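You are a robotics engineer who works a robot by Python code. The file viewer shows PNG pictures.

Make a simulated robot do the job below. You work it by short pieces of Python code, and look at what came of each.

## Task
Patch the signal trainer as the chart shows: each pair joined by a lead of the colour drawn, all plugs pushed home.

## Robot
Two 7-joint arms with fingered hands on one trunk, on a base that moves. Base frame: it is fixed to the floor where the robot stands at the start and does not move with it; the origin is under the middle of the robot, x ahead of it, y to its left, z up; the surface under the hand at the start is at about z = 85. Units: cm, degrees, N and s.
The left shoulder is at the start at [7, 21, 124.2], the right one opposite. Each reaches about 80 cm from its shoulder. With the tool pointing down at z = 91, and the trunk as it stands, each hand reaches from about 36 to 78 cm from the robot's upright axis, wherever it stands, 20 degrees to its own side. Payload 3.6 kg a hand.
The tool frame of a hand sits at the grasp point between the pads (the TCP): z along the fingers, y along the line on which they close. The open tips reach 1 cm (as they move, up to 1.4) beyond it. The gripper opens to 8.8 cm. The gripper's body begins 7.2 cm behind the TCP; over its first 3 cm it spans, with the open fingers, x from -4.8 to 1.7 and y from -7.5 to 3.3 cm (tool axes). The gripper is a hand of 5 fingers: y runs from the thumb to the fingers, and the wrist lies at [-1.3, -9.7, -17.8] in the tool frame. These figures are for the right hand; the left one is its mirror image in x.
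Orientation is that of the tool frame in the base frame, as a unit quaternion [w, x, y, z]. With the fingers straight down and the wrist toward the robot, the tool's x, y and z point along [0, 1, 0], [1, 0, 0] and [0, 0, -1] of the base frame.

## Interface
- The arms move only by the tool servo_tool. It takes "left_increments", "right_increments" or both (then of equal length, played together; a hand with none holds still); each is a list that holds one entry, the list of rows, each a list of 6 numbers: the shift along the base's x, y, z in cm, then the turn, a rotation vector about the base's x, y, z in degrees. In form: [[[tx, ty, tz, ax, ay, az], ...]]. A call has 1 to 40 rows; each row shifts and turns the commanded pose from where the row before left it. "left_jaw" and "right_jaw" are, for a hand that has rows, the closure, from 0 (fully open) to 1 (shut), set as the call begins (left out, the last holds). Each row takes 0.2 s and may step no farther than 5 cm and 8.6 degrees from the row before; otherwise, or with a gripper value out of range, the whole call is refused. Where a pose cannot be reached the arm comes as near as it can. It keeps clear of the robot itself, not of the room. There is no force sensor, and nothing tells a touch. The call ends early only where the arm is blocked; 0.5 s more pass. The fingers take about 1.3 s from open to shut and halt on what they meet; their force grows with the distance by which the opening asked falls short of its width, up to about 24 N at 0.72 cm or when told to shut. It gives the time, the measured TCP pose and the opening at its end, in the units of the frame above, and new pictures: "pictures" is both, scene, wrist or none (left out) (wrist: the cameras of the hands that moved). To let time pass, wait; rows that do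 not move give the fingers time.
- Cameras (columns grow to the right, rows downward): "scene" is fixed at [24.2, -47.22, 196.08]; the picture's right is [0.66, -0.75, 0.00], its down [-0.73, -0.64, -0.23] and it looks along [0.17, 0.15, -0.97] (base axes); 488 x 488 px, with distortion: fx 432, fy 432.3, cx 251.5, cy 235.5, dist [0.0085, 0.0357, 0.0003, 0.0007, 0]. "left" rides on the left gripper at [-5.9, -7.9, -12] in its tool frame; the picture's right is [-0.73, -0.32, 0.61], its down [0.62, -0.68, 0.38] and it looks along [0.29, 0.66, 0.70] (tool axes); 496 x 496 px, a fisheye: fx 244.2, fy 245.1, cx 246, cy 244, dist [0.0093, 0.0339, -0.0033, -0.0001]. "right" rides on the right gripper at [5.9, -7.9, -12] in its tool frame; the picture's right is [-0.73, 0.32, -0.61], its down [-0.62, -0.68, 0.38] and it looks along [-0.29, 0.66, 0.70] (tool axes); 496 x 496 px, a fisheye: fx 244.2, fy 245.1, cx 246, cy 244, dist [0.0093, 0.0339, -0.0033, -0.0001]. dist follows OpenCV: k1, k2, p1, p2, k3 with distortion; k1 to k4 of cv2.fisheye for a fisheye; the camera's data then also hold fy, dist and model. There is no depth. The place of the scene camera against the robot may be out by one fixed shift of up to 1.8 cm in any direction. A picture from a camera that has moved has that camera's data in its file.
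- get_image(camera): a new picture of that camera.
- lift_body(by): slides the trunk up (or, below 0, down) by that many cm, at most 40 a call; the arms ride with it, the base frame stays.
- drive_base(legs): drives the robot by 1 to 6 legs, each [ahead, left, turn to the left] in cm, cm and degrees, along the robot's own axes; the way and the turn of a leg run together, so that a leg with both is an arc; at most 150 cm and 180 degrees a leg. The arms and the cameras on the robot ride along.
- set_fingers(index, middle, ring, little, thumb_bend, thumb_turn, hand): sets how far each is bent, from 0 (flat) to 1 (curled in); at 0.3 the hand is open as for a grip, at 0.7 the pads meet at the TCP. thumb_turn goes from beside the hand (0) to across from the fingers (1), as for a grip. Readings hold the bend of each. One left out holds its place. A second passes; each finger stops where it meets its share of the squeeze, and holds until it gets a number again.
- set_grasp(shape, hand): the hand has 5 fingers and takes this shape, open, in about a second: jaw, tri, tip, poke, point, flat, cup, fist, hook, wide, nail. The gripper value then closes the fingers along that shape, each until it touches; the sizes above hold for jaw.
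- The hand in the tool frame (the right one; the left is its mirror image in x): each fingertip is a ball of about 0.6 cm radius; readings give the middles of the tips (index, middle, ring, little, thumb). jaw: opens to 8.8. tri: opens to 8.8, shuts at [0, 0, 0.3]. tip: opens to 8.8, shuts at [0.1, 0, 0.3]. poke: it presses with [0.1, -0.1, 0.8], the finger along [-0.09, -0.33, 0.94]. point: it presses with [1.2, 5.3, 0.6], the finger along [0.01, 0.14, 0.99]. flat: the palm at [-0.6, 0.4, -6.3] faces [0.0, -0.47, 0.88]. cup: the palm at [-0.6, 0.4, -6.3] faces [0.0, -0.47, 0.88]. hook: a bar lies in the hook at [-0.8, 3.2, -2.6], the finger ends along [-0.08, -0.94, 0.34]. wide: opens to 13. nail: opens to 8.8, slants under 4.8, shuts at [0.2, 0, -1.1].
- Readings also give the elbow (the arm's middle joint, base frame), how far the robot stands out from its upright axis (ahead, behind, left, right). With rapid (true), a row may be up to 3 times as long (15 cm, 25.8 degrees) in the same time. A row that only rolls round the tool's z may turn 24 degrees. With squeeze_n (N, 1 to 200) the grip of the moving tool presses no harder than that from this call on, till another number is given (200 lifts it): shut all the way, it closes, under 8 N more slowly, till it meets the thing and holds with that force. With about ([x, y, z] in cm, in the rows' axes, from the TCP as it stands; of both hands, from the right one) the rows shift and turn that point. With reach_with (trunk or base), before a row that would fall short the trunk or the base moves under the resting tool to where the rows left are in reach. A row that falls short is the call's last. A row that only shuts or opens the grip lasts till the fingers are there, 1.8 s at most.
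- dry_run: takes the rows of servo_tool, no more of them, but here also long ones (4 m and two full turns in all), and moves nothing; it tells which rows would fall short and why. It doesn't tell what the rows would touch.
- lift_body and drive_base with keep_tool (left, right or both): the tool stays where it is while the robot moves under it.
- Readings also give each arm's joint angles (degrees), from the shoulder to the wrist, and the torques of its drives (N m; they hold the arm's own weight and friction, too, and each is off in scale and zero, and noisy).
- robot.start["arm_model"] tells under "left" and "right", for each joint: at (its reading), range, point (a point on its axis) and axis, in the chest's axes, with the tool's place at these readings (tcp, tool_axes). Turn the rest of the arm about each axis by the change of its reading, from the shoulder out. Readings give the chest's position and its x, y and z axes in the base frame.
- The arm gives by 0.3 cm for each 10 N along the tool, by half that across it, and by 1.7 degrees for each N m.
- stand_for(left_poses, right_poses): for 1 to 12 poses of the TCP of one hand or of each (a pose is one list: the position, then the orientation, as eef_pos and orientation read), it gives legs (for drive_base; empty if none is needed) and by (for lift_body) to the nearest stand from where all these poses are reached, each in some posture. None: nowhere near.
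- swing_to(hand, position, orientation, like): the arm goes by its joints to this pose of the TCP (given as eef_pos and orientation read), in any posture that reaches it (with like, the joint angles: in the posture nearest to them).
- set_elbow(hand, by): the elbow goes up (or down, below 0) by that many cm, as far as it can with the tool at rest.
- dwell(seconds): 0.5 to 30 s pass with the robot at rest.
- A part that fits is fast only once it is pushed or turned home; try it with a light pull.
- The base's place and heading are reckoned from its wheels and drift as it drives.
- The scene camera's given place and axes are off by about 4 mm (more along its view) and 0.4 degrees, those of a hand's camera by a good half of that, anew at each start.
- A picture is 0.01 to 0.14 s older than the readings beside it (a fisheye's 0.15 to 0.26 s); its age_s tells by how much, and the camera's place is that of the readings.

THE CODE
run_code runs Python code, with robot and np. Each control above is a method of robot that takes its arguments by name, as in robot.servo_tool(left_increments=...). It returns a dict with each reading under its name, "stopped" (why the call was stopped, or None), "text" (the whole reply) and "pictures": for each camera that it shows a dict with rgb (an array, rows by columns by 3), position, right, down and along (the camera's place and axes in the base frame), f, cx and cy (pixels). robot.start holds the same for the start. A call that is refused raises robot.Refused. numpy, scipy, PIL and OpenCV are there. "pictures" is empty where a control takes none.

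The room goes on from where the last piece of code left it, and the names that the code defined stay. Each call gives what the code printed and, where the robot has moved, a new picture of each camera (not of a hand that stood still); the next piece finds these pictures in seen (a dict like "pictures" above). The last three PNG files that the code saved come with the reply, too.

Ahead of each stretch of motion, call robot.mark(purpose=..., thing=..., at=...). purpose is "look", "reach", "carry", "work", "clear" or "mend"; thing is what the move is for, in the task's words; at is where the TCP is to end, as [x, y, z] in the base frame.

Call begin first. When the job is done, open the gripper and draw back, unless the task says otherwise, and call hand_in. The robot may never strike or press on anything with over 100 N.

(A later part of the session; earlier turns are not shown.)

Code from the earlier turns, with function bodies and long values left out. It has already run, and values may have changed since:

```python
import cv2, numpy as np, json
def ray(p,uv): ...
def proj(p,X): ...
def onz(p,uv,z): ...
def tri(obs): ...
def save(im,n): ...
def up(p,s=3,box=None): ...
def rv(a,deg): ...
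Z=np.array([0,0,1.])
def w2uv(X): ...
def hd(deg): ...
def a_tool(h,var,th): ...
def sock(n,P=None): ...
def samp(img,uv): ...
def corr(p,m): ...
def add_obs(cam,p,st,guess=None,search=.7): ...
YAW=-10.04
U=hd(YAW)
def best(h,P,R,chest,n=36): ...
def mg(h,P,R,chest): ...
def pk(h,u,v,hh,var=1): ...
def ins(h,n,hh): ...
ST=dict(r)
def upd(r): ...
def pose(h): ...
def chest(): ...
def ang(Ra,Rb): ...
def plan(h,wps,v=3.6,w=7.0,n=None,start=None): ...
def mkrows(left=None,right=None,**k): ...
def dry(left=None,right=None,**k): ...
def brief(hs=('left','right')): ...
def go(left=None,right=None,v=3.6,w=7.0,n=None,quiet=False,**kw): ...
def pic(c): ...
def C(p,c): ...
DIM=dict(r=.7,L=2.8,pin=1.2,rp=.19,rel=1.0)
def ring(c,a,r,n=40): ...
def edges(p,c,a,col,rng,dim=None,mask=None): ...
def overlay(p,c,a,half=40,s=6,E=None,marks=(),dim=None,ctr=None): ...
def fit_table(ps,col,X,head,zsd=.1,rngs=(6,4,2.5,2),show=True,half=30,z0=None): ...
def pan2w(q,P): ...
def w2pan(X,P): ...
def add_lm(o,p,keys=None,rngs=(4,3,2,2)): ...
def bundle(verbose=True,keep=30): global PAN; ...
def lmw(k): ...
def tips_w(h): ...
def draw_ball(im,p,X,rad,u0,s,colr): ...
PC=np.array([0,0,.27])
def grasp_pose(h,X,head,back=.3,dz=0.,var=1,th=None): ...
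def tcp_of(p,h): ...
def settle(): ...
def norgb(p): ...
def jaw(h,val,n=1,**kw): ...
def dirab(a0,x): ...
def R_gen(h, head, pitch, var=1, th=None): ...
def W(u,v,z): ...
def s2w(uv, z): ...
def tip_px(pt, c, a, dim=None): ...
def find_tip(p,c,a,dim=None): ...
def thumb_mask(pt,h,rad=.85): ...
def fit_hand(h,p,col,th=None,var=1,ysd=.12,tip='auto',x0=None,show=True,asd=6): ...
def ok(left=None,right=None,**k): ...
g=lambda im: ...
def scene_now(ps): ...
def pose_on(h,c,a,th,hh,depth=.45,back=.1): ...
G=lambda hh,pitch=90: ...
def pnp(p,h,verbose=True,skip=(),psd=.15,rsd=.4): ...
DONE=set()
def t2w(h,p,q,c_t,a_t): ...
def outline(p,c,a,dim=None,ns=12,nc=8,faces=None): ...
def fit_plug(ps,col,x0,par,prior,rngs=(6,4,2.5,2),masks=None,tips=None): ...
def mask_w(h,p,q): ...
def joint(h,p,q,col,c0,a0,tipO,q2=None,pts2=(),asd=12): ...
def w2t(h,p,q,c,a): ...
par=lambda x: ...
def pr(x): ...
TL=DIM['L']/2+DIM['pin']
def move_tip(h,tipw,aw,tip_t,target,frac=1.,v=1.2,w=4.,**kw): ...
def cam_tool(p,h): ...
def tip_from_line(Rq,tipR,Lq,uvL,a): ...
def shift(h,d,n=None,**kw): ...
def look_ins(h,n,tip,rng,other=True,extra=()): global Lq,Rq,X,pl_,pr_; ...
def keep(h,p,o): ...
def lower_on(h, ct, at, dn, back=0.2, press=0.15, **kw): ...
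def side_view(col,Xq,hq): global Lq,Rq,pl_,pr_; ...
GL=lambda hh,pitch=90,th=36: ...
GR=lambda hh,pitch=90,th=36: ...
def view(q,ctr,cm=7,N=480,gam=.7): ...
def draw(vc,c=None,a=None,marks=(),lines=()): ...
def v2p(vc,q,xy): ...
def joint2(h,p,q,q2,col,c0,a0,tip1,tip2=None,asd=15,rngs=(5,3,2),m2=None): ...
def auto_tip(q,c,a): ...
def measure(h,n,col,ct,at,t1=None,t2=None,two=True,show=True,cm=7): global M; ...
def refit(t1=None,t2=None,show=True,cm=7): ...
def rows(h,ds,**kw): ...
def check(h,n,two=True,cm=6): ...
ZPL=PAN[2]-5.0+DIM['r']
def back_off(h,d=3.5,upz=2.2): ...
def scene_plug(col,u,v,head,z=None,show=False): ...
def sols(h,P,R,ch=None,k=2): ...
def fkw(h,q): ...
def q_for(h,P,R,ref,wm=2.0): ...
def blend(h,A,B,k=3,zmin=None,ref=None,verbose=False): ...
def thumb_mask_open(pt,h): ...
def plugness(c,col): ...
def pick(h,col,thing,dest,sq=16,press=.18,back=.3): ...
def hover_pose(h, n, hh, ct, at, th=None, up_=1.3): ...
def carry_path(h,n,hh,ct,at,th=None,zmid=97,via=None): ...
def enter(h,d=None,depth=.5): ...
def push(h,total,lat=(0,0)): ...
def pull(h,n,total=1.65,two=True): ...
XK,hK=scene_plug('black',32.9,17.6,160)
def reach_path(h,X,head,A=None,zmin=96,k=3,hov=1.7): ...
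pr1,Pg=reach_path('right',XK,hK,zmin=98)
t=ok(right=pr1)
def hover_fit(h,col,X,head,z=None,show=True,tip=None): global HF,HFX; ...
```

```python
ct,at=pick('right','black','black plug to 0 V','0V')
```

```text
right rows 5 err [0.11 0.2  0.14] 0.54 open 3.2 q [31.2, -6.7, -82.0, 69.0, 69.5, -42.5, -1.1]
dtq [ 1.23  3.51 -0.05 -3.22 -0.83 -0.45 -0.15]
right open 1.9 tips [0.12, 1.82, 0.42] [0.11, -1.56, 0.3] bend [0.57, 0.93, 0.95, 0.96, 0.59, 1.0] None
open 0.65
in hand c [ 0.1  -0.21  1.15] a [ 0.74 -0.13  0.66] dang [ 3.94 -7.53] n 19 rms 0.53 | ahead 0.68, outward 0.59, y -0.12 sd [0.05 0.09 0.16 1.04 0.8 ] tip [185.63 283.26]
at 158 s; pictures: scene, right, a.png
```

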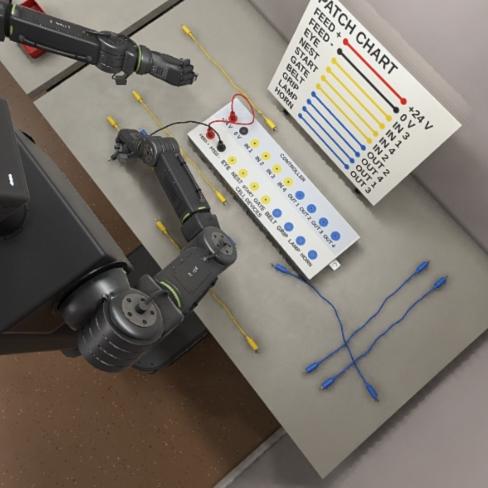

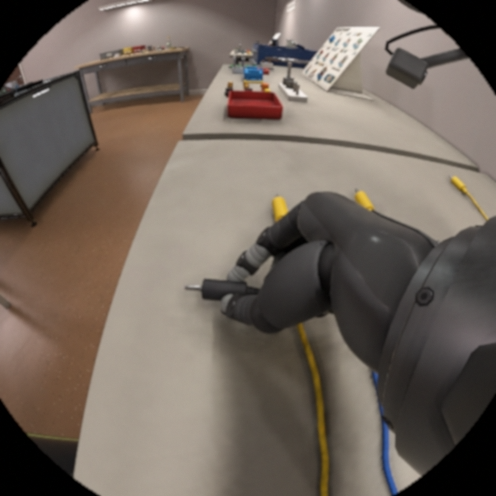

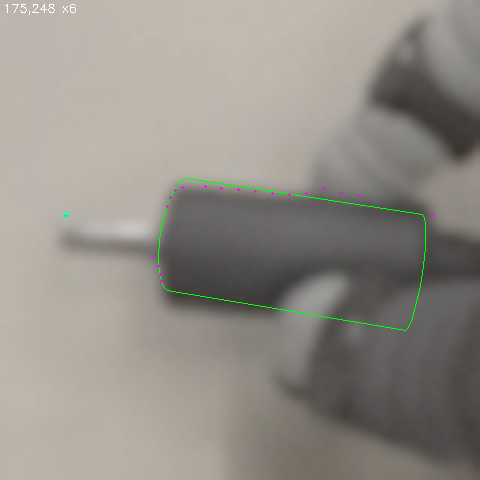

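```python
robot.mark(purpose='mend',thing='black lead, second plug',at=[float(x) for x in pose('right')[0]-[0,0,1.2]])
shift('right',[0,0,-.9],n=2); jaw('right',.7); settle(); print(w2uv(pose('right')[0]),ST['right_joint torques'])
p=pic('right'); save(g(up(p,5,(165,240,285,340))),'a.png')
```

```text
right open 2.68 tips [0.03, 2.0, 0.31] [0.01, -1.98, 0.28] bend [0.57, 0.93, 0.95, 0.97, 0.58, 1.0] None
[34.03 16.91 86.52] [8.22, -6.57, 3.3, 4.06, 0.33, 0.44, -0.02]
at 160 s; pictures: scene, right, a.png
```

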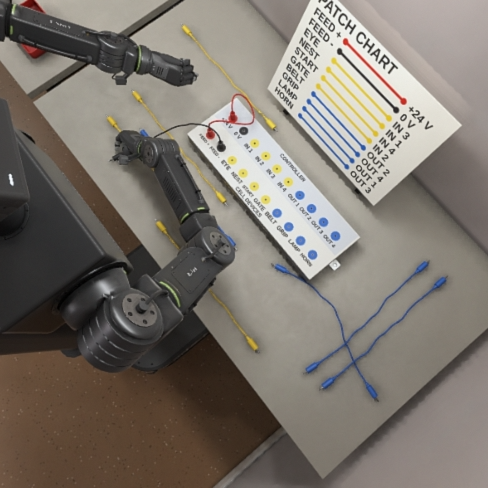

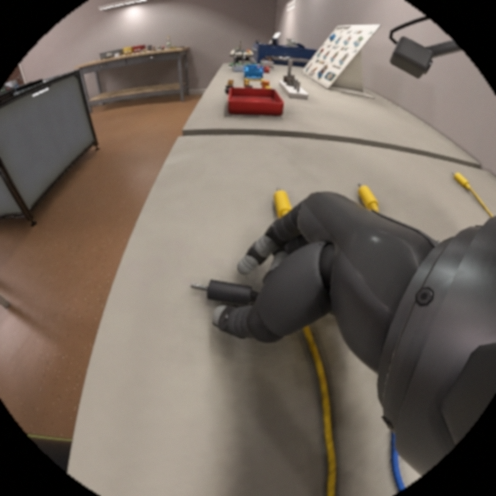

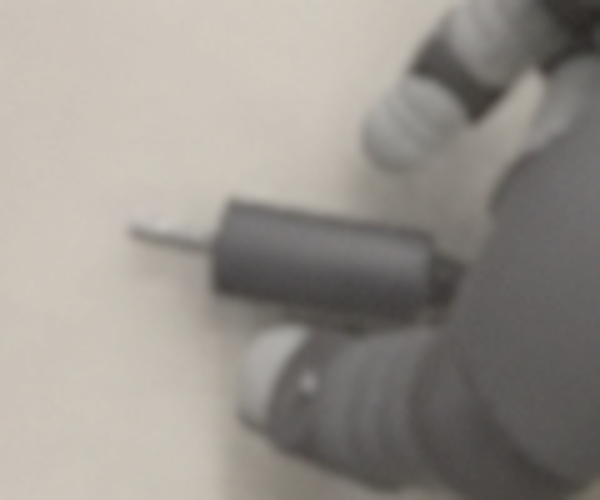

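```python
hover_fit('right','black',XK,hK+10,tip=(190.2,285.6),show=False); i0=HFX
def grip(h,col,sq=16,press=.1,back=.3):
    t0=np.array(ST[h+'_joint torques']); lower_on(h,*HF,back=back,press=press); settle(); print('dtq',np.array(ST[h+'_joint torques'])-t0,'z',ST[h+'_eef_pos'][2])
    p=pic(h); u0=(165,240,275,330) if h=='right' else (217,240,327,330); i1=g(up(p,4,u0))
    jaw(h,1.0,n=3,squeeze_n=sq); settle(); p=pic(h); print('open',ST[h+'_opening'],'dtq',np.array(ST[h+'_joint torques'])-t0)
    return np.hstack([i1,g(up(p,4,u0))])
im=grip('right','black'); save(np.hstack([i0[45:405],im]),'a.png')
```

```text
plug [33.57 16.7  85.7 ] head 169.9 tool [-0.22 -0.29  0.79] n 17 rms 0.28 tip [190.2 285.6]
right rows 2 err [0.07 0.05 0.06] 0.31 open 2.67 q [35.5, -10.0, -84.1, 62.1, 82.2, -47.5, -14.7]
dtq [-0.69  0.91 -1.54 -1.77 -0.4  -0.6  -0.11] z 85.94
right open 0.71 tips [0.11, 0.96, 0.38] [0.11, -1.08, 0.27] bend [0.65, 0.93, 0.96, 0.96, 0.66, 1.0] None
open 0.71 dtq [-0.42  1.06 -1.36 -1.42 -0.35 -0.39 -0.05]
at 162 s; pictures: scene, right, a.png
```

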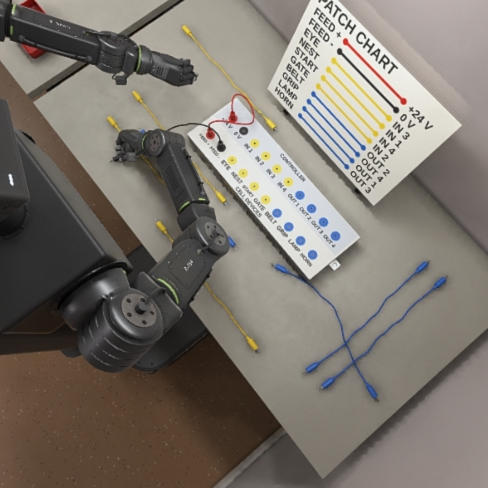

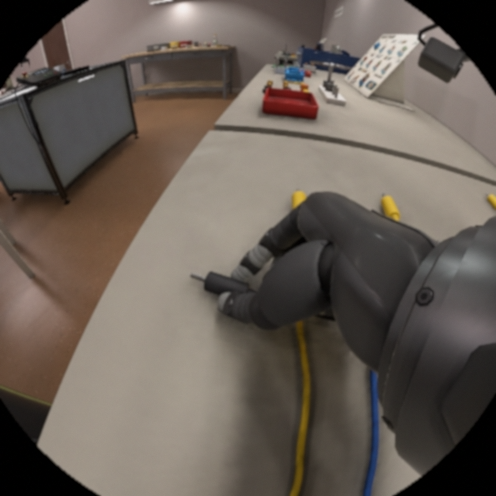

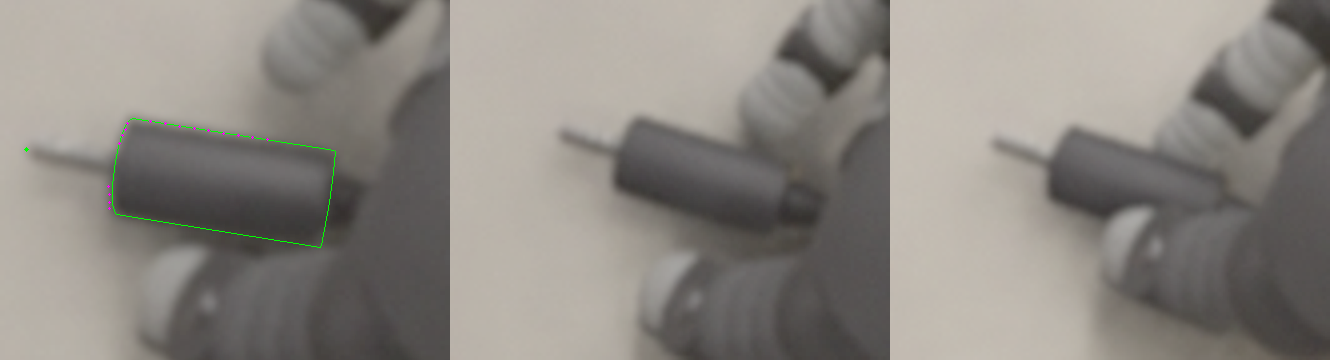

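```python
def lift(h,col,thing,dest,tip='auto',**kw):
    robot.mark(purpose='carry',thing=thing,at=[float(x) for x in sock(dest)+[0,0,1.7]])
    shift(h,[0,0,1.6],n=2,**kw); settle(); p=pic(h); print('open',ST[h+'_opening'])
    ct,at,xt,im=fit_hand(h,p,col,show=False,tip=tip); save(g(im),'a.png'); return ct,at
ct,at=lift('right','black','black plug to 0 V','0V',squeeze_n=14)
```

```text
open 0.71
in hand c [ 0.05 -0.09  0.8 ] a [ 0.72 -0.11  0.69] dang [ 5.58 -6.22] n 10 rms 0.46 | ahead 0.41, outward 0.35, y -0.04 sd [0.04 0.07 0.11 1.12 0.83] tip [189.65 281.05]
at 163 s; pictures: scene, right, a.png
```

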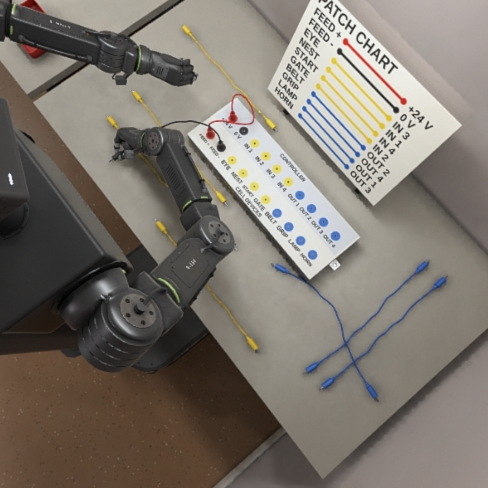

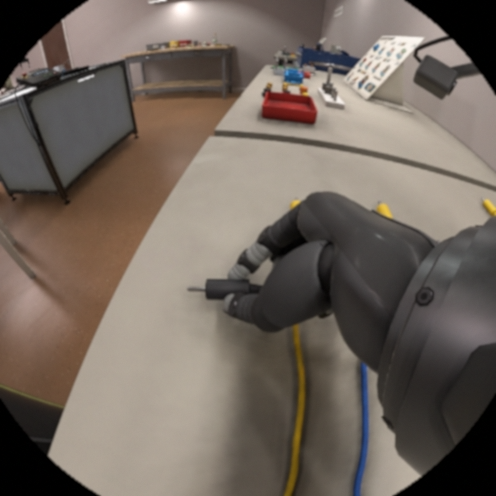

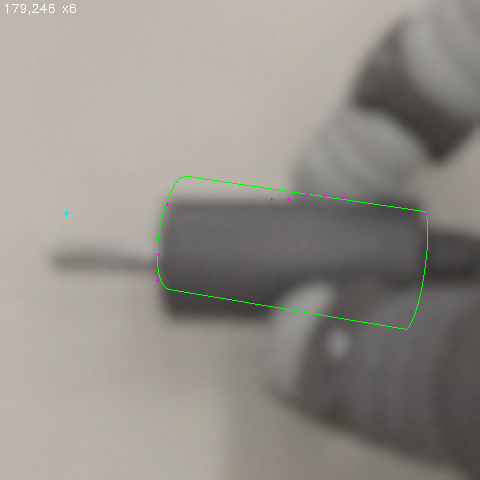

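```python
ct=np.array([.25,-.1,.6]); at=a_tool('right',1,38)
B=hover_pose('right','0V',38,ct,at,th=40,up_=2.2)
pr1=[(W(38,16,96),R_gen('right',178,28,th=39)),(W(48,10,106),R_gen('right',195,65,th=40)),(W(60,2,105),GR(33,88,th=40)),B]
t=ok(right=pr1); print(t)
if 'every' in t:
    r=go(right=pr1,v=3.4,w=8); print(ST['right_opening'])
    ct,at=measure('right','0V','black',ct,at,t1=False,cm=9)
```

```text
every row is in reach
right rows 18 err [-0.03 -0.1   0.2 ] 0.37 open 0.36 q [61.5, 22.5, -90.9, 81.1, 111.2, -24.6, -117.6]
0.36
0V tip-socket [ 0.   -0.13  2.47] axis [ 0.05 -0.15 -0.99] tilt 9 | tool [ 0.09 -0.21  0.64] [ 0.79 -0.15  0.59] n 16 rms 0.38 socks 4 2 open 0.36 tq [13.87, -0.08, 5.47, 1.95, 0.21, 0.39, 0.0] t 167.5
at 168 s; pictures: scene, right, a.png
```

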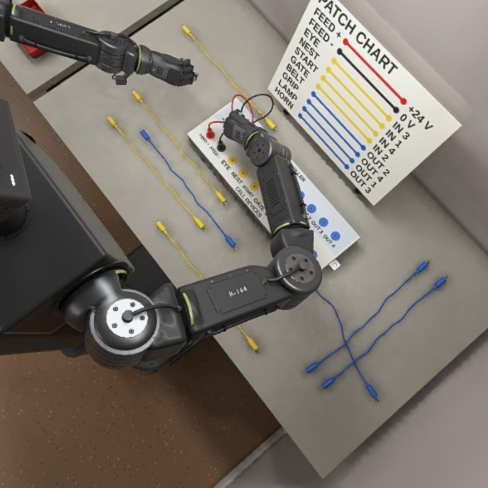

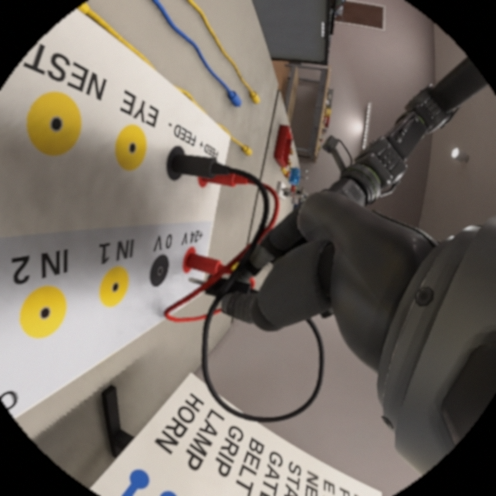

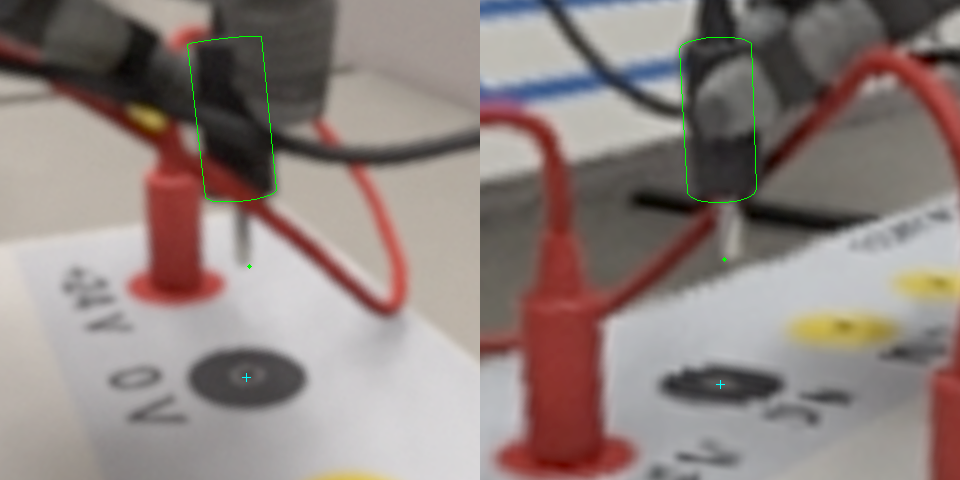

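```python
def curve3d(v1,pts1,v2,pts2):
    def dens(p): p=np.array(p,float); s=np.r_[0,np.cumsum(np.linalg.norm(np.diff(p,axis=0),axis=1))]; t=np.linspace(0,s[-1],200); return np.c_[np.interp(t,s,p[:,0]),np.interp(t,s,p[:,1])]
    B=dens(pts2); d2=ray(v2,B); out=[]
    for uv in pts1:
        d1=ray(v1,uv)[0]; n=np.cross(d1,v2['position']-v1['position']); e=d2@n; j=np.where(e[:-1]*e[1:]<=0)[0]
        for k in j: out.append(tri([(v1,uv),(v2,B[k])])[0])
    return np.array(out)
S=sock('0V')
red=curve3d(M['v1'],[(60,85),(120,122),(180,160),(240,197),(290,237),(340,278),(385,310)],M['v2'],[(400,62),(360,85),(300,155),(235,222),(180,268),(120,312)])
print(w2uv(red-S)); print(M['ns'],M['ns2'])
v1=view(M['q'],S+3*Z,14,600); v2=view(M['q2'],S+3*Z,16,600); save(np.hstack([v1['rgb'],v2['rgb']]),'a.png')
```

```text
[[-2.99  1.4   5.8 ]
 [-2.13  0.59  5.24]
 [-1.3  -0.18  4.69]
 [-0.46 -0.88  4.13]
 [ 0.41 -1.06  3.33]
 [ 1.52 -0.91  2.3 ]
 [ 2.76 -0.54  1.24]]
['EYE', 'NEST', '0V', 'IN2'] ['0V', 'IN1']
at 168 s; pictures: a.png
```

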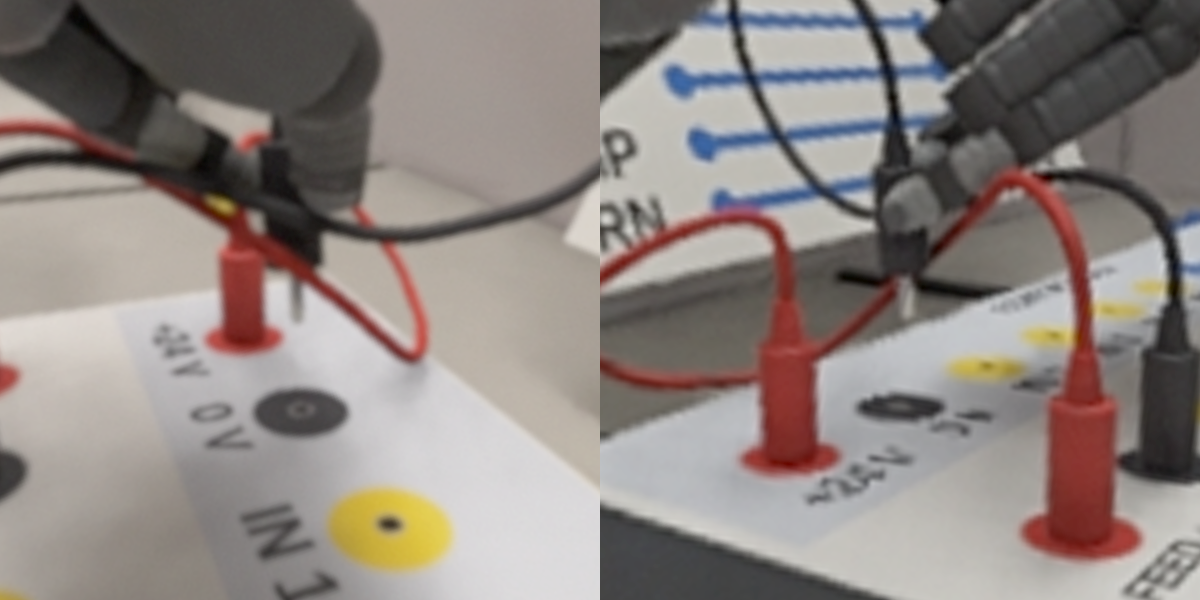

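```python
tR=v2p(M['v1'],M['q'],(244,266)); tL=v2p(M['v2'],M['q2'],(730,262)); X,e=tri([(M['q'],tR),(M['q2'],tL)]); print(w2uv(X-S),e,tR)
def tips(t1,t2=None,show=True):
    # pin tip from marked points; the second view only fixes the range along the first ray
    q=M['q']; u1=v2p(M['v1'],q,t1) if isinstance(t1,tuple) else t1
    if t2 is not None: X,rg=tip_from_line(q,u1,M['q2'],v2p(M['v2'],M['q2'],t2),M['a'])
    else: rg=M.get('rg') or np.linalg.norm(M['tip']-q['position']); X=q['position']+rg*ray(q,u1)[0]
    M.update(tip=X,t1=u1,rg=rg); print('tip-socket',w2uv(X-M['S']),'range %.2f'%rg,u1); return X
X=tips((244,266),(730,250))
def peek(h,n,u1,rg,cm=5,two=True,N=440):
    global M
    settle(); o='left' if h=='right' else 'right'; S=sock(n); p=pic(h); q,ob=pnp(p,h,psd=.4,verbose=False)
    X=q['position']+rg*ray(q,u1)[0]; M=dict(M,h=h,n=n,p=p,q=q,S=S,tip=X,t1=u1,rg=rg); M['v1']=view(q,S+1.4*Z,cm,N); ims=[draw(M['v1'],marks=[S,X],lines=[(S+2.8*Z,S+3.6*Z)])]; ob2=[]
    if two: p2=pic(o); q2,ob2=pnp(p2,o,psd=.4,verbose=False); M.update(p2=p2,q2=q2); M['v2']=view(q2,S+1.4*Z,cm,N); ims.append(draw(M['v2'],marks=[S,X],lines=[(S+2.8*Z,S+3.6*Z)]))
    print(n,'tip-socket',w2uv(X-S),'socks',len(ob),len(ob2),'open',ST[h+'_opening'],'tq',ST[h+'_joint torques'],'t',ST['time_s']); save(np.hstack(ims),'a.png')
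robot.mark(purpose='work',thing='black plug into 0 V',at=[float(x) for x in S+[0,0,1.7]])
d=S+.35*Z-X; rows('right',[d*.4,d*.4,d*.2]); peek('right','0V',M['t1'],M['rg'],cm=6)
```

```text
[-4.92 -7.36  3.84] [array([-41. , -70.1]), array([-13.9,  16.3])] [188.15 278.95]
tip-socket [ -5.24 -13.18   8.63] range 1.38 [188.15 278.95]
Traceback (most recent call last):
  File "code104", line 17, in <module>
    d=S+.35*Z-X; rows('right',[d*.4,d*.4,d*.2]); peek('right','0V',M['t1'],M['rg'],cm=6)
                 ~~~~^^^^^^^^^^^^^^^^^^^^^^^^^^
  File "code79", line 4, in rows
    r=upd(robot.servo_tool(**{h+'_increments':[[[float(x) for x in d]+([0,0,0] if len(d)==3 else []) for d in ds]]},**kw))
          ~~~~~~~~~~~~~~~~^^^^^^^^^^^^^^^^^^^^^^^^^^^^^^^^^^^^^^^^^^^^^^^^^^^^^^^^^^^^^^^^^^^^^^^^^^^^^^^^^^^^^^^^^^^^^^^
Refused: row 1 steps farther than a row can; nothing moved
at 168 s; pictures: scene
```

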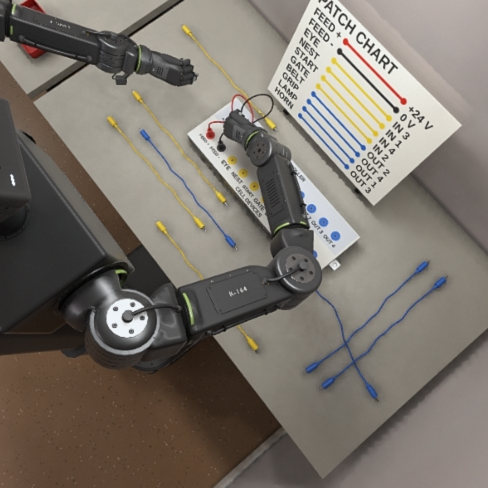

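```python
def v2p(vc,q,xy):
    N=vc['rgb'].shape[1]; xy=(xy[0]%N,xy[1]); return proj(q,vc['position']+10*ray(vc,xy)[0])
def to_hover(h,z=.35):
    d=M['S']+z*Z-M['tip']; assert np.linalg.norm(d[:2])<2.2 and -3.5<d[2]<.5, d
    rows(h,[np.r_[d[:2]*.6,d[2]*.3],np.r_[d[:2]*.4,d[2]*.45],[0,0,d[2]*.25]])
X=tips((244,266),(730,250)); assert 15<M['rg']<18
to_hover('right'); peek('right','0V',M['t1'],M['rg'],cm=6)
```

```text
tip-socket [-0.11 -0.17  2.49] range 16.65 [188.15 278.95]
0V tip-socket [0.01 0.09 0.69] socks 4 2 open 0.4 tq [12.74, -0.45, 5.27, 1.89, 0.2, 0.36, -0.01] t 168.6
at 169 s; pictures: scene, right, a.png
```

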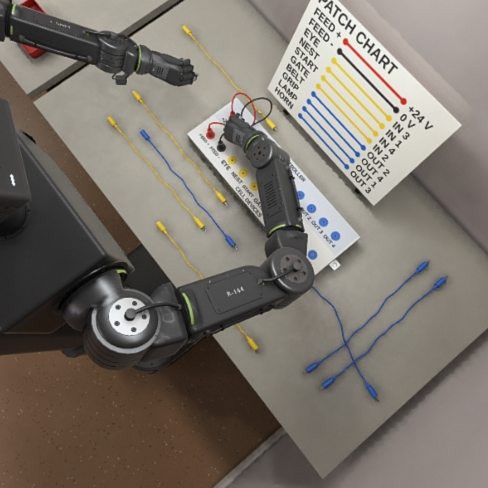

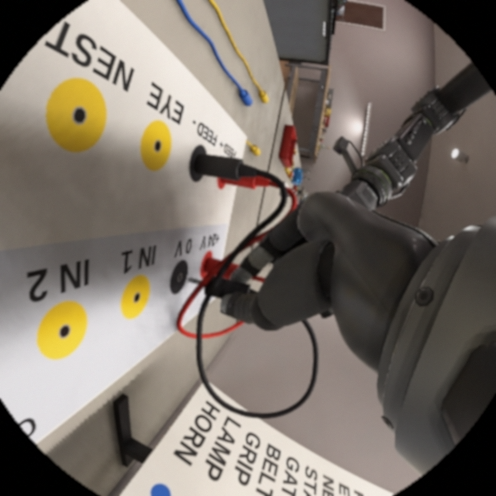

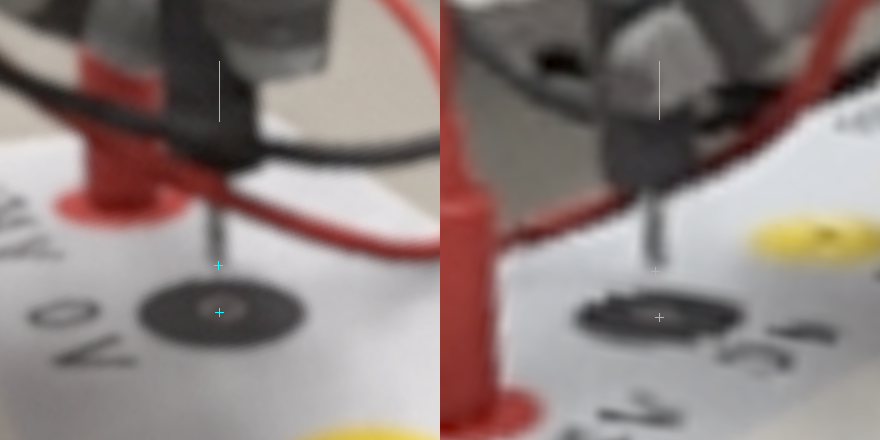

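```python
red=curve3d(M['v1'],[(150,170),(190,183),(220,196),(260,212),(300,226),(340,239),(390,248)],M['v2'],[(412,20),(380,80),(345,125),(290,160),(215,196),(140,224),(65,246)])
print(w2uv(red-S))
blk=curve3d(M['v1'],[(90,115),(140,132),(190,142),(280,156),(340,160),(420,152)],M['v2'],[(440,70),(400,85),(330,100),(260,118),(160,115),(110,100),(40,55),(5,10)]); print(w2uv(blk-S))
v1=view(M['q'],S+2*Z,10,560,.55); v2=view(M['q2'],S+2*Z,10,560,.55); save(np.hstack([v1['rgb'],v2['rgb']]),'a.png')
```

```text
[[-1.04 -1.68  2.62]
 [-0.49 -0.17  2.05]
 [-0.83 -2.09  2.56]
 [-0.06 -0.18  1.81]
 [-0.58 -2.69  2.54]
 [ 0.5  -0.23  1.52]
 [-0.36 -3.27  2.56]
 [ 1.09 -0.27  1.24]
 [-0.17 -3.83  2.59]
 [ 1.71 -0.28  0.96]
 [ 0.04 -4.51  2.72]
 [ 2.66 -0.05  0.59]]
[[-1.98 -0.82  3.31]
 [-1.47 -1.13  3.13]
 [-0.82 -1.09  2.92]
 [ 0.39 -1.06  2.58]
 [ 1.2  -1.16  2.46]
 [ 2.36 -1.2   2.44]]
at 169 s; pictures: a.png
```

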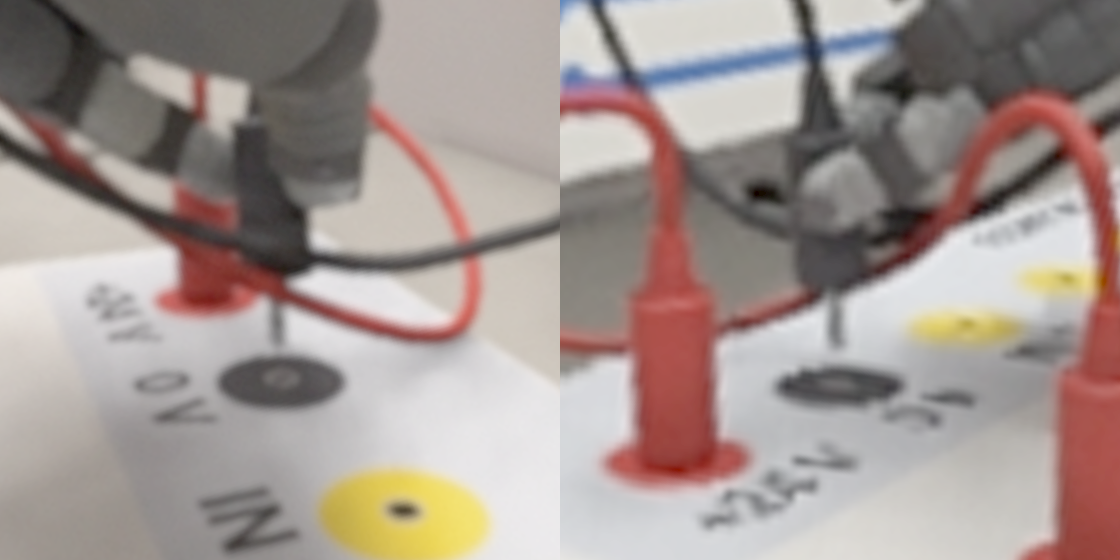

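```python
robot.mark(purpose='mend',thing='black plug to 0 V',at=[float(x) for x in S+[0,0,1.7]])
P,R=pose('right'); R2=rv(Z,6)@R
pr1=[(P+W(1.5,-.3,8.5),R),(P+W(1.5,-4.5,8.5),R2),(P+W(.5,-5,.4),R2)]
t=ok(right=pr1); print(t)
if 'every' in t:
    r=go(right=pr1,v=2.6); peek('right','0V',M['t1'],M['rg'],cm=15,N=520)
```

```text
every row is in reach
right rows 10 err [ 0.2   0.09 -0.1 ] 0.22 open 0.49 q [55.4, 25.8, -82.0, 75.1, 119.9, -38.1, -137.2]
0V tip-socket [ 0.57 -4.79  0.85] socks 7 4 open 0.49 tq [13.25, -0.39, 5.07, 1.73, 0.35, 0.26, 0.05] t 171.0
at 171 s; pictures: scene, right, a.png
```

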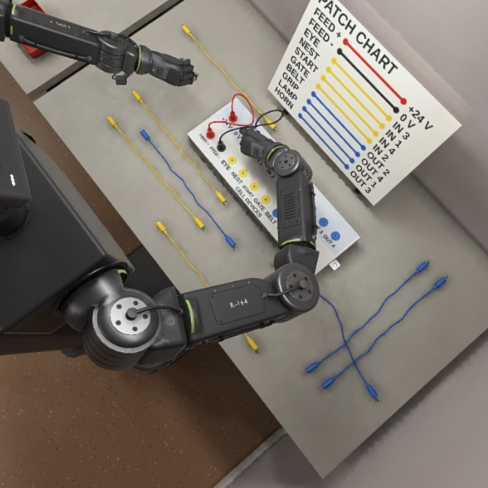

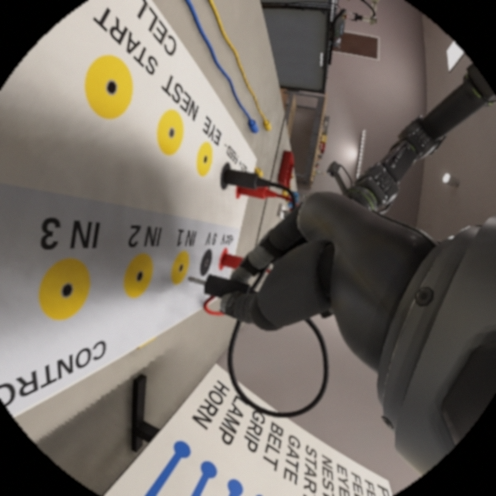

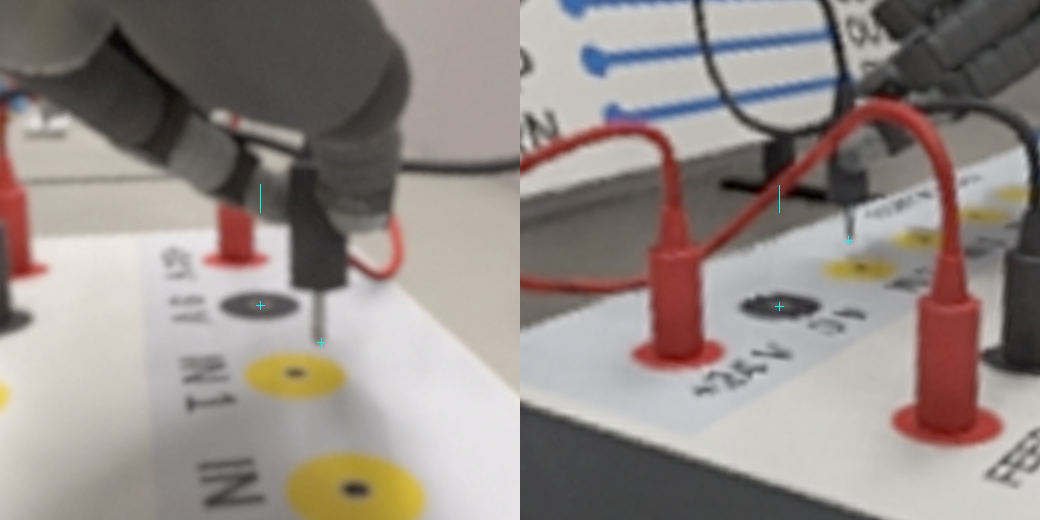

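```python
d=S+.45*Z-M['tip']; rows('right',[d*.2,d*.35,d*.3,d*.15]); peek('right','0V',M['t1'],M['rg'],cm=7)
```

```text
0V tip-socket [ 0.16 -0.14  0.19] socks 4 3 open 0.5 tq [13.17, -1.03, 5.0, 2.37, 0.32, 0.29, 0.03] t 172.1
at 172 s; pictures: scene, right, a.png
```

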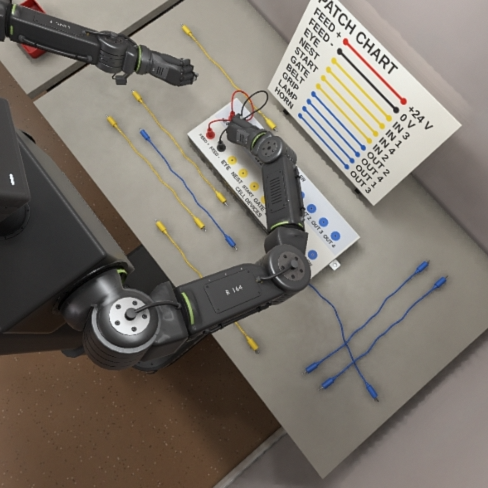

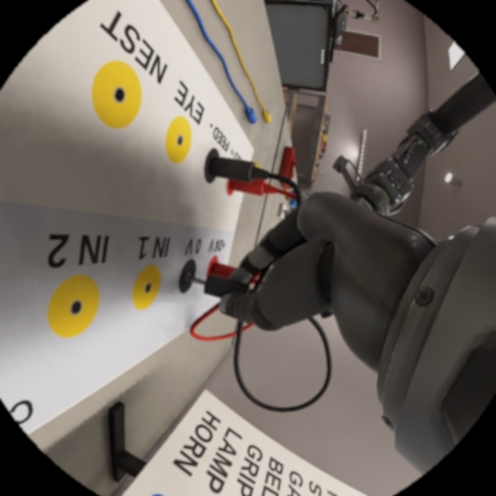

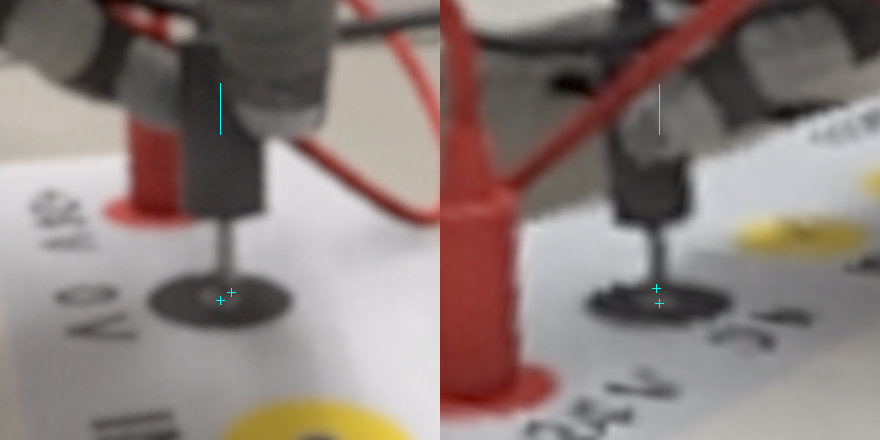

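```python
def lat2(dx1,dx2):
    # horizontal correction from the pin's offsets (pixels, pin minus hole) in the two upright views
    A=np.array([M['v1']['right'][:2],M['v2']['right'][:2]]); s=[np.linalg.norm(M['S']-M[k]['position'])/M[k]['f'] for k in ('v1','v2')]
    d=-np.linalg.solve(A,[dx1*s[0],dx2*s[1]]); print('corr uv',w2uv(np.r_[d,0])[:2]); assert np.linalg.norm(d)<1; return d
robot.mark(purpose='work',thing='black plug into 0 V',at=[float(x) for x in S+[0,0,1.7]])
enter('right',np.r_[lat2(5,-1),-.2],depth=.55); peek('right','0V',M['t1'],M['rg'],cm=6)
```

```text
corr uv [-0.07  0.07]
0V tip-socket [ 0.01 -0.06 -0.44] socks 4 2 open 0.41 tq [11.56, 0.3, 3.21, 0.7, -0.06, 0.04, 0.12] t 173.6
at 174 s; pictures: scene, right, a.png
```

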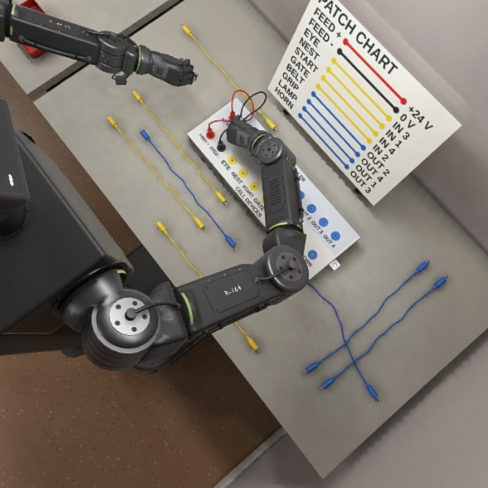

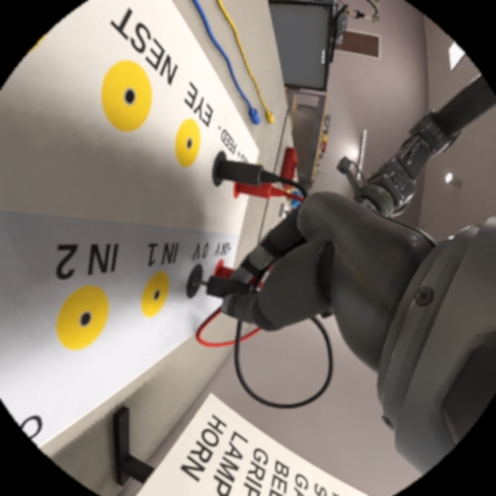

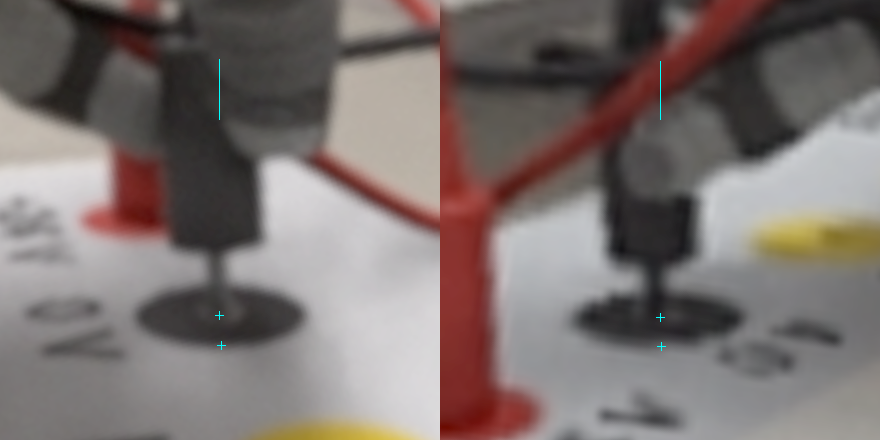

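```python
d=w2uv(np.r_[lat2(-10,-11),0]); push('right',2.15,(d[0],d[1])); save(check('right','0V'),'a.png')
```

```text
corr uv [ 0.05 -0.34]
no sockets
0V open 0.24 tq [1.84, 2.11, -4.04, -3.67, -1.51, -0.9, 0.23] z 91.49 t 175.0
at 175 s; pictures: scene, right, a.png
```

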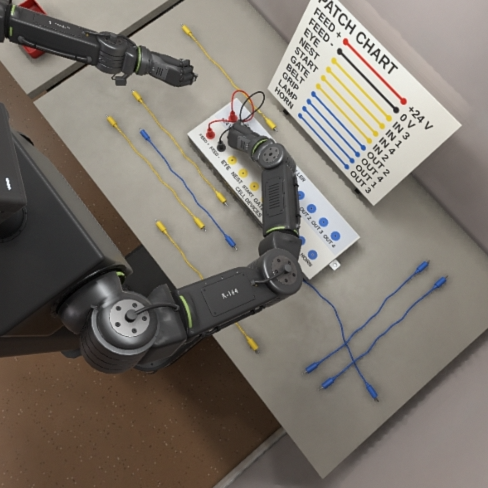

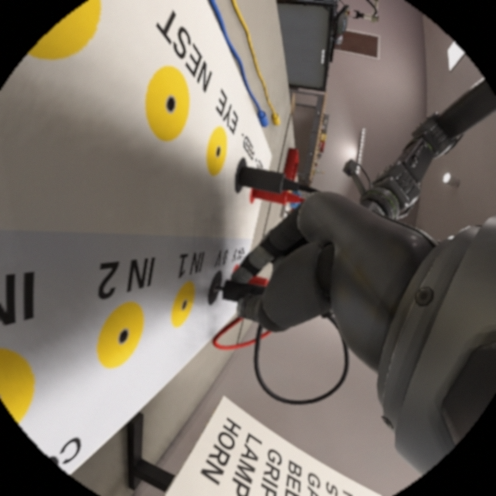

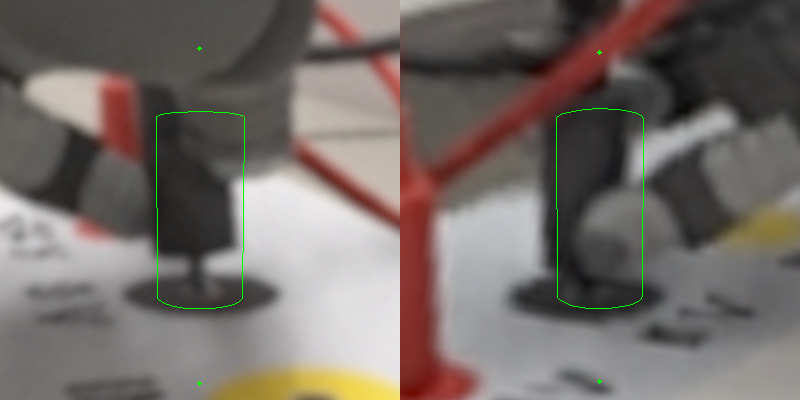

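```python
robot.mark(purpose='mend',thing='black plug in 0 V',at=[float(x) for x in S+[0,0,2.2]])
rows('right',[W(0,0,.7),W(0,0,.7),W(0,0,.4),W(0,0,0)],right_jaw=.72); settle()
def where(h,n,zc=2.0):
    p=pic(h); q,ob=pnp(p,h,psd=.4,verbose=False); S=sock(n); pm=t2w(h,p,q,PC,Z)[0]; ct,at=w2t(h,p,q,S+zc*Z,-Z)
    print('pinch-socket',w2uv(pm-S),'socket axis in tool',ct,at,len(ob)); return p,q,pm
p,q,pm=where('right','0V'); save(check('right','0V'),'a.png')
```

```text
pinch-socket [-0.52  0.14  1.98] socket axis in tool [-0.19 -0.46  0.47] [0.77 0.   0.64] 5
0V open 2.67 tq [13.41, -0.5, 5.32, 2.37, 0.39, 0.12, -0.03] z 92.39 t 176.5
at 177 s; pictures: scene, right, a.png
```

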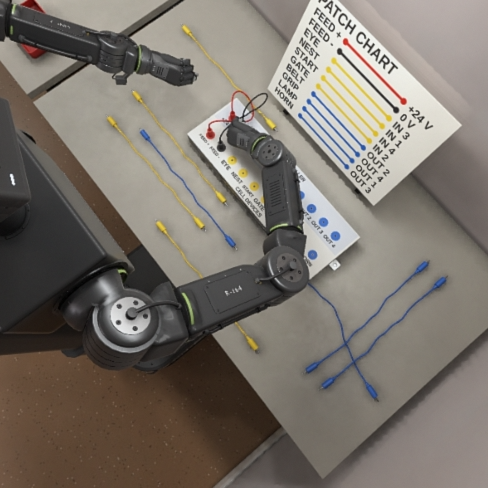

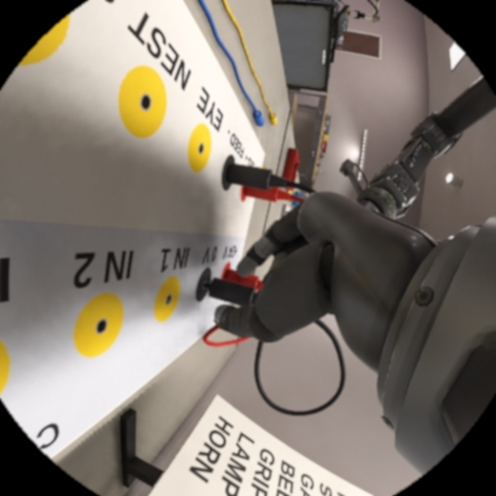

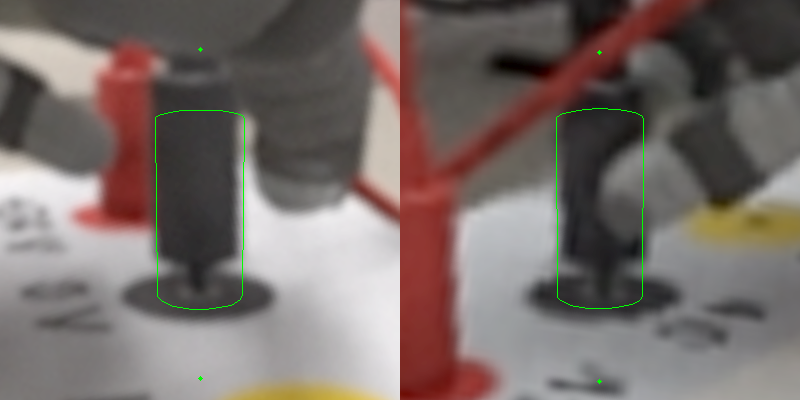

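```python
def regrip(h,n,zc=2.3,deep=.42):
    p=pic(h); q,ob=pnp(p,h,psd=.4,verbose=False); S=sock(n); d=S+zc*Z-t2w(h,p,q,PC-[0,0,deep],Z)[0]; assert np.linalg.norm(d)<2; print('shift',w2uv(d))
    rows(h,[d/2,d/2]); settle(); where(h,n,zc); jaw(h,1.0,n=3,squeeze_n=24); settle()
robot.mark(purpose='work',thing='black plug into 0 V',at=[float(x) for x in S+[0,0,1.7]])
regrip('right','0V'); i1=check('right','0V'); push('right',1.6); i2=check('right','0V'); save(np.vstack([i1,i2]),'a.png')
```

```text
shift [0.75 0.09 0.05]
pinch-socket [-0.09  0.11  2.05] socket axis in tool [-0.19 -0.15  0.1 ] [0.77 0.   0.64] 4
right open 1.3 tips [-0.02, 1.2, 0.27] [0.01, -0.8, 0.2] bend [0.65, 0.99, 0.99, 1.0, 0.66, 1.0] None
0V open 1.3 tq [13.61, -0.35, 5.0, 2.2, 0.42, 0.08, 0.0] z 92.29 t 179.4
0V open 1.2 tq [7.14, 2.61, 0.05, -1.79, -0.76, -0.65, 0.15] z 91.19 t 180.6
at 181 s; pictures: scene, right, a.png
```

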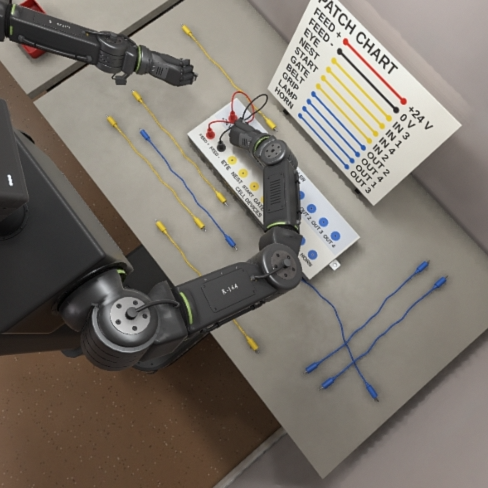

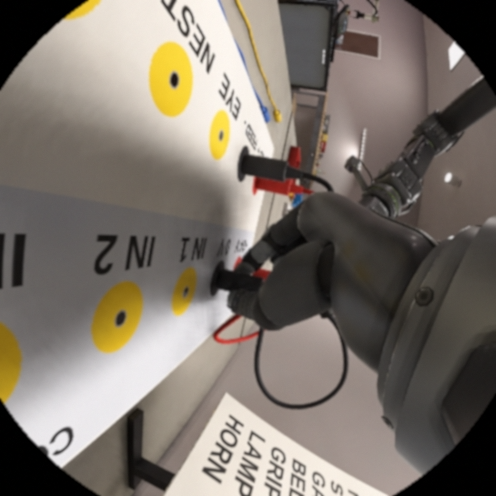

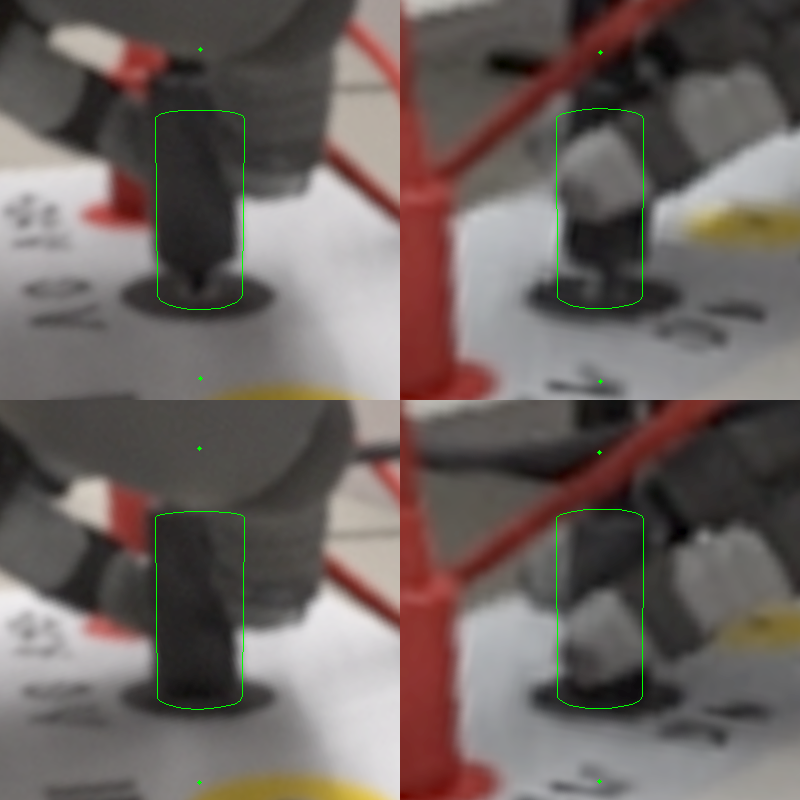

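```python
save(pull('right','0V',1.45),'a.png')
```

```text
0V open 0.93 tq [15.82, -1.09, 6.77, 2.96, 0.74, 0.27, -0.05] z 92.01 t 181.8
at 182 s; pictures: scene, right, a.png
```

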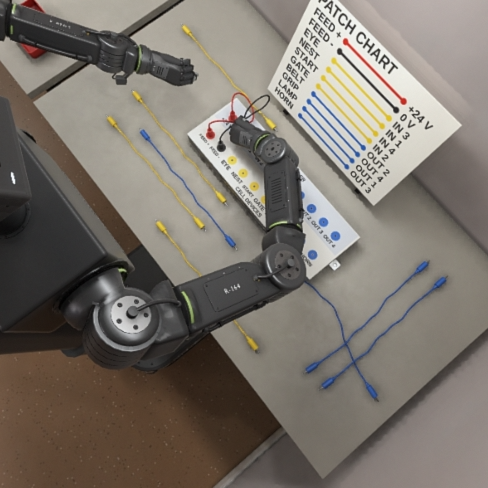

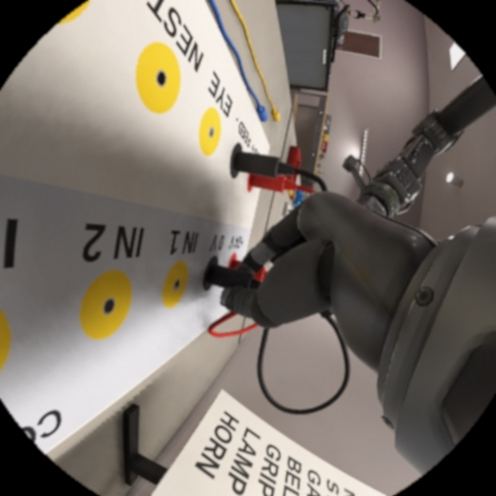

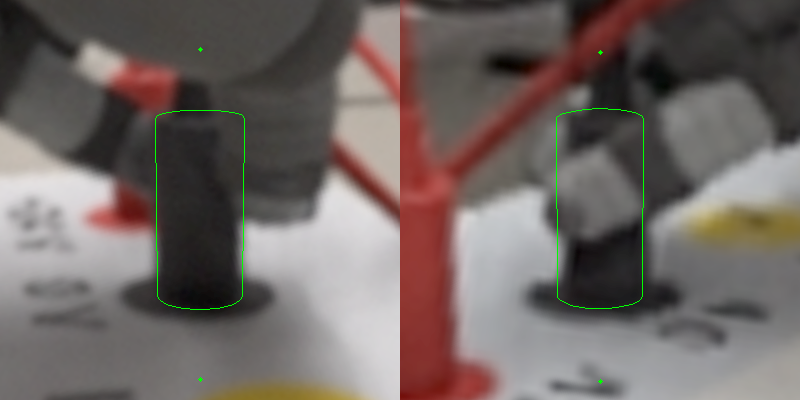

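```python
DONE.add('0V')
XY,hY=scene_plug('yellow',48.1,-9.6,-90)
pr1=[back_off('right',4,2),(W(67,-23,97),GR(20,th=38))]
pl1,Pg=reach_path('left',XY,hY+9,A=(W(53,15,101),GL(15,80,th=38)),zmin=98,k=2,hov=1.9)
pl1[-1]=(pl1[-1][0]-.3*U,pl1[-1][1]); pl1[-2]=(pl1[-2][0]-1.5*U,pl1[-2][1]); pl1[1]=(pl1[1][0]-3*U,pl1[1][1]); pl1[2]=(pl1[2][0]-3*U,pl1[2][1])
t=ok(left=pl1,right=pr1); print(t,[w2uv(p) for p,_ in pl1])
```

```text
plug uvz [48.02 -9.58 85.76] head(table) -89.7 n 34 rms 0.19 sd [0.02 0.04 0.02 1.86]
left [ 33.  82. -68. 134.  15. -26.  -2.] [ 21.  41. -74. 123. -10. -56. 111.]
every row is in reach [array([ 53.,  15., 101.]), array([48.39,  7.88, 98.  ]), array([46.72,  0.08, 98.  ]), array([46.7 , -7.86, 91.97]), array([47.64, -9.11, 87.87])]
at 182 s; pictures: scene
```

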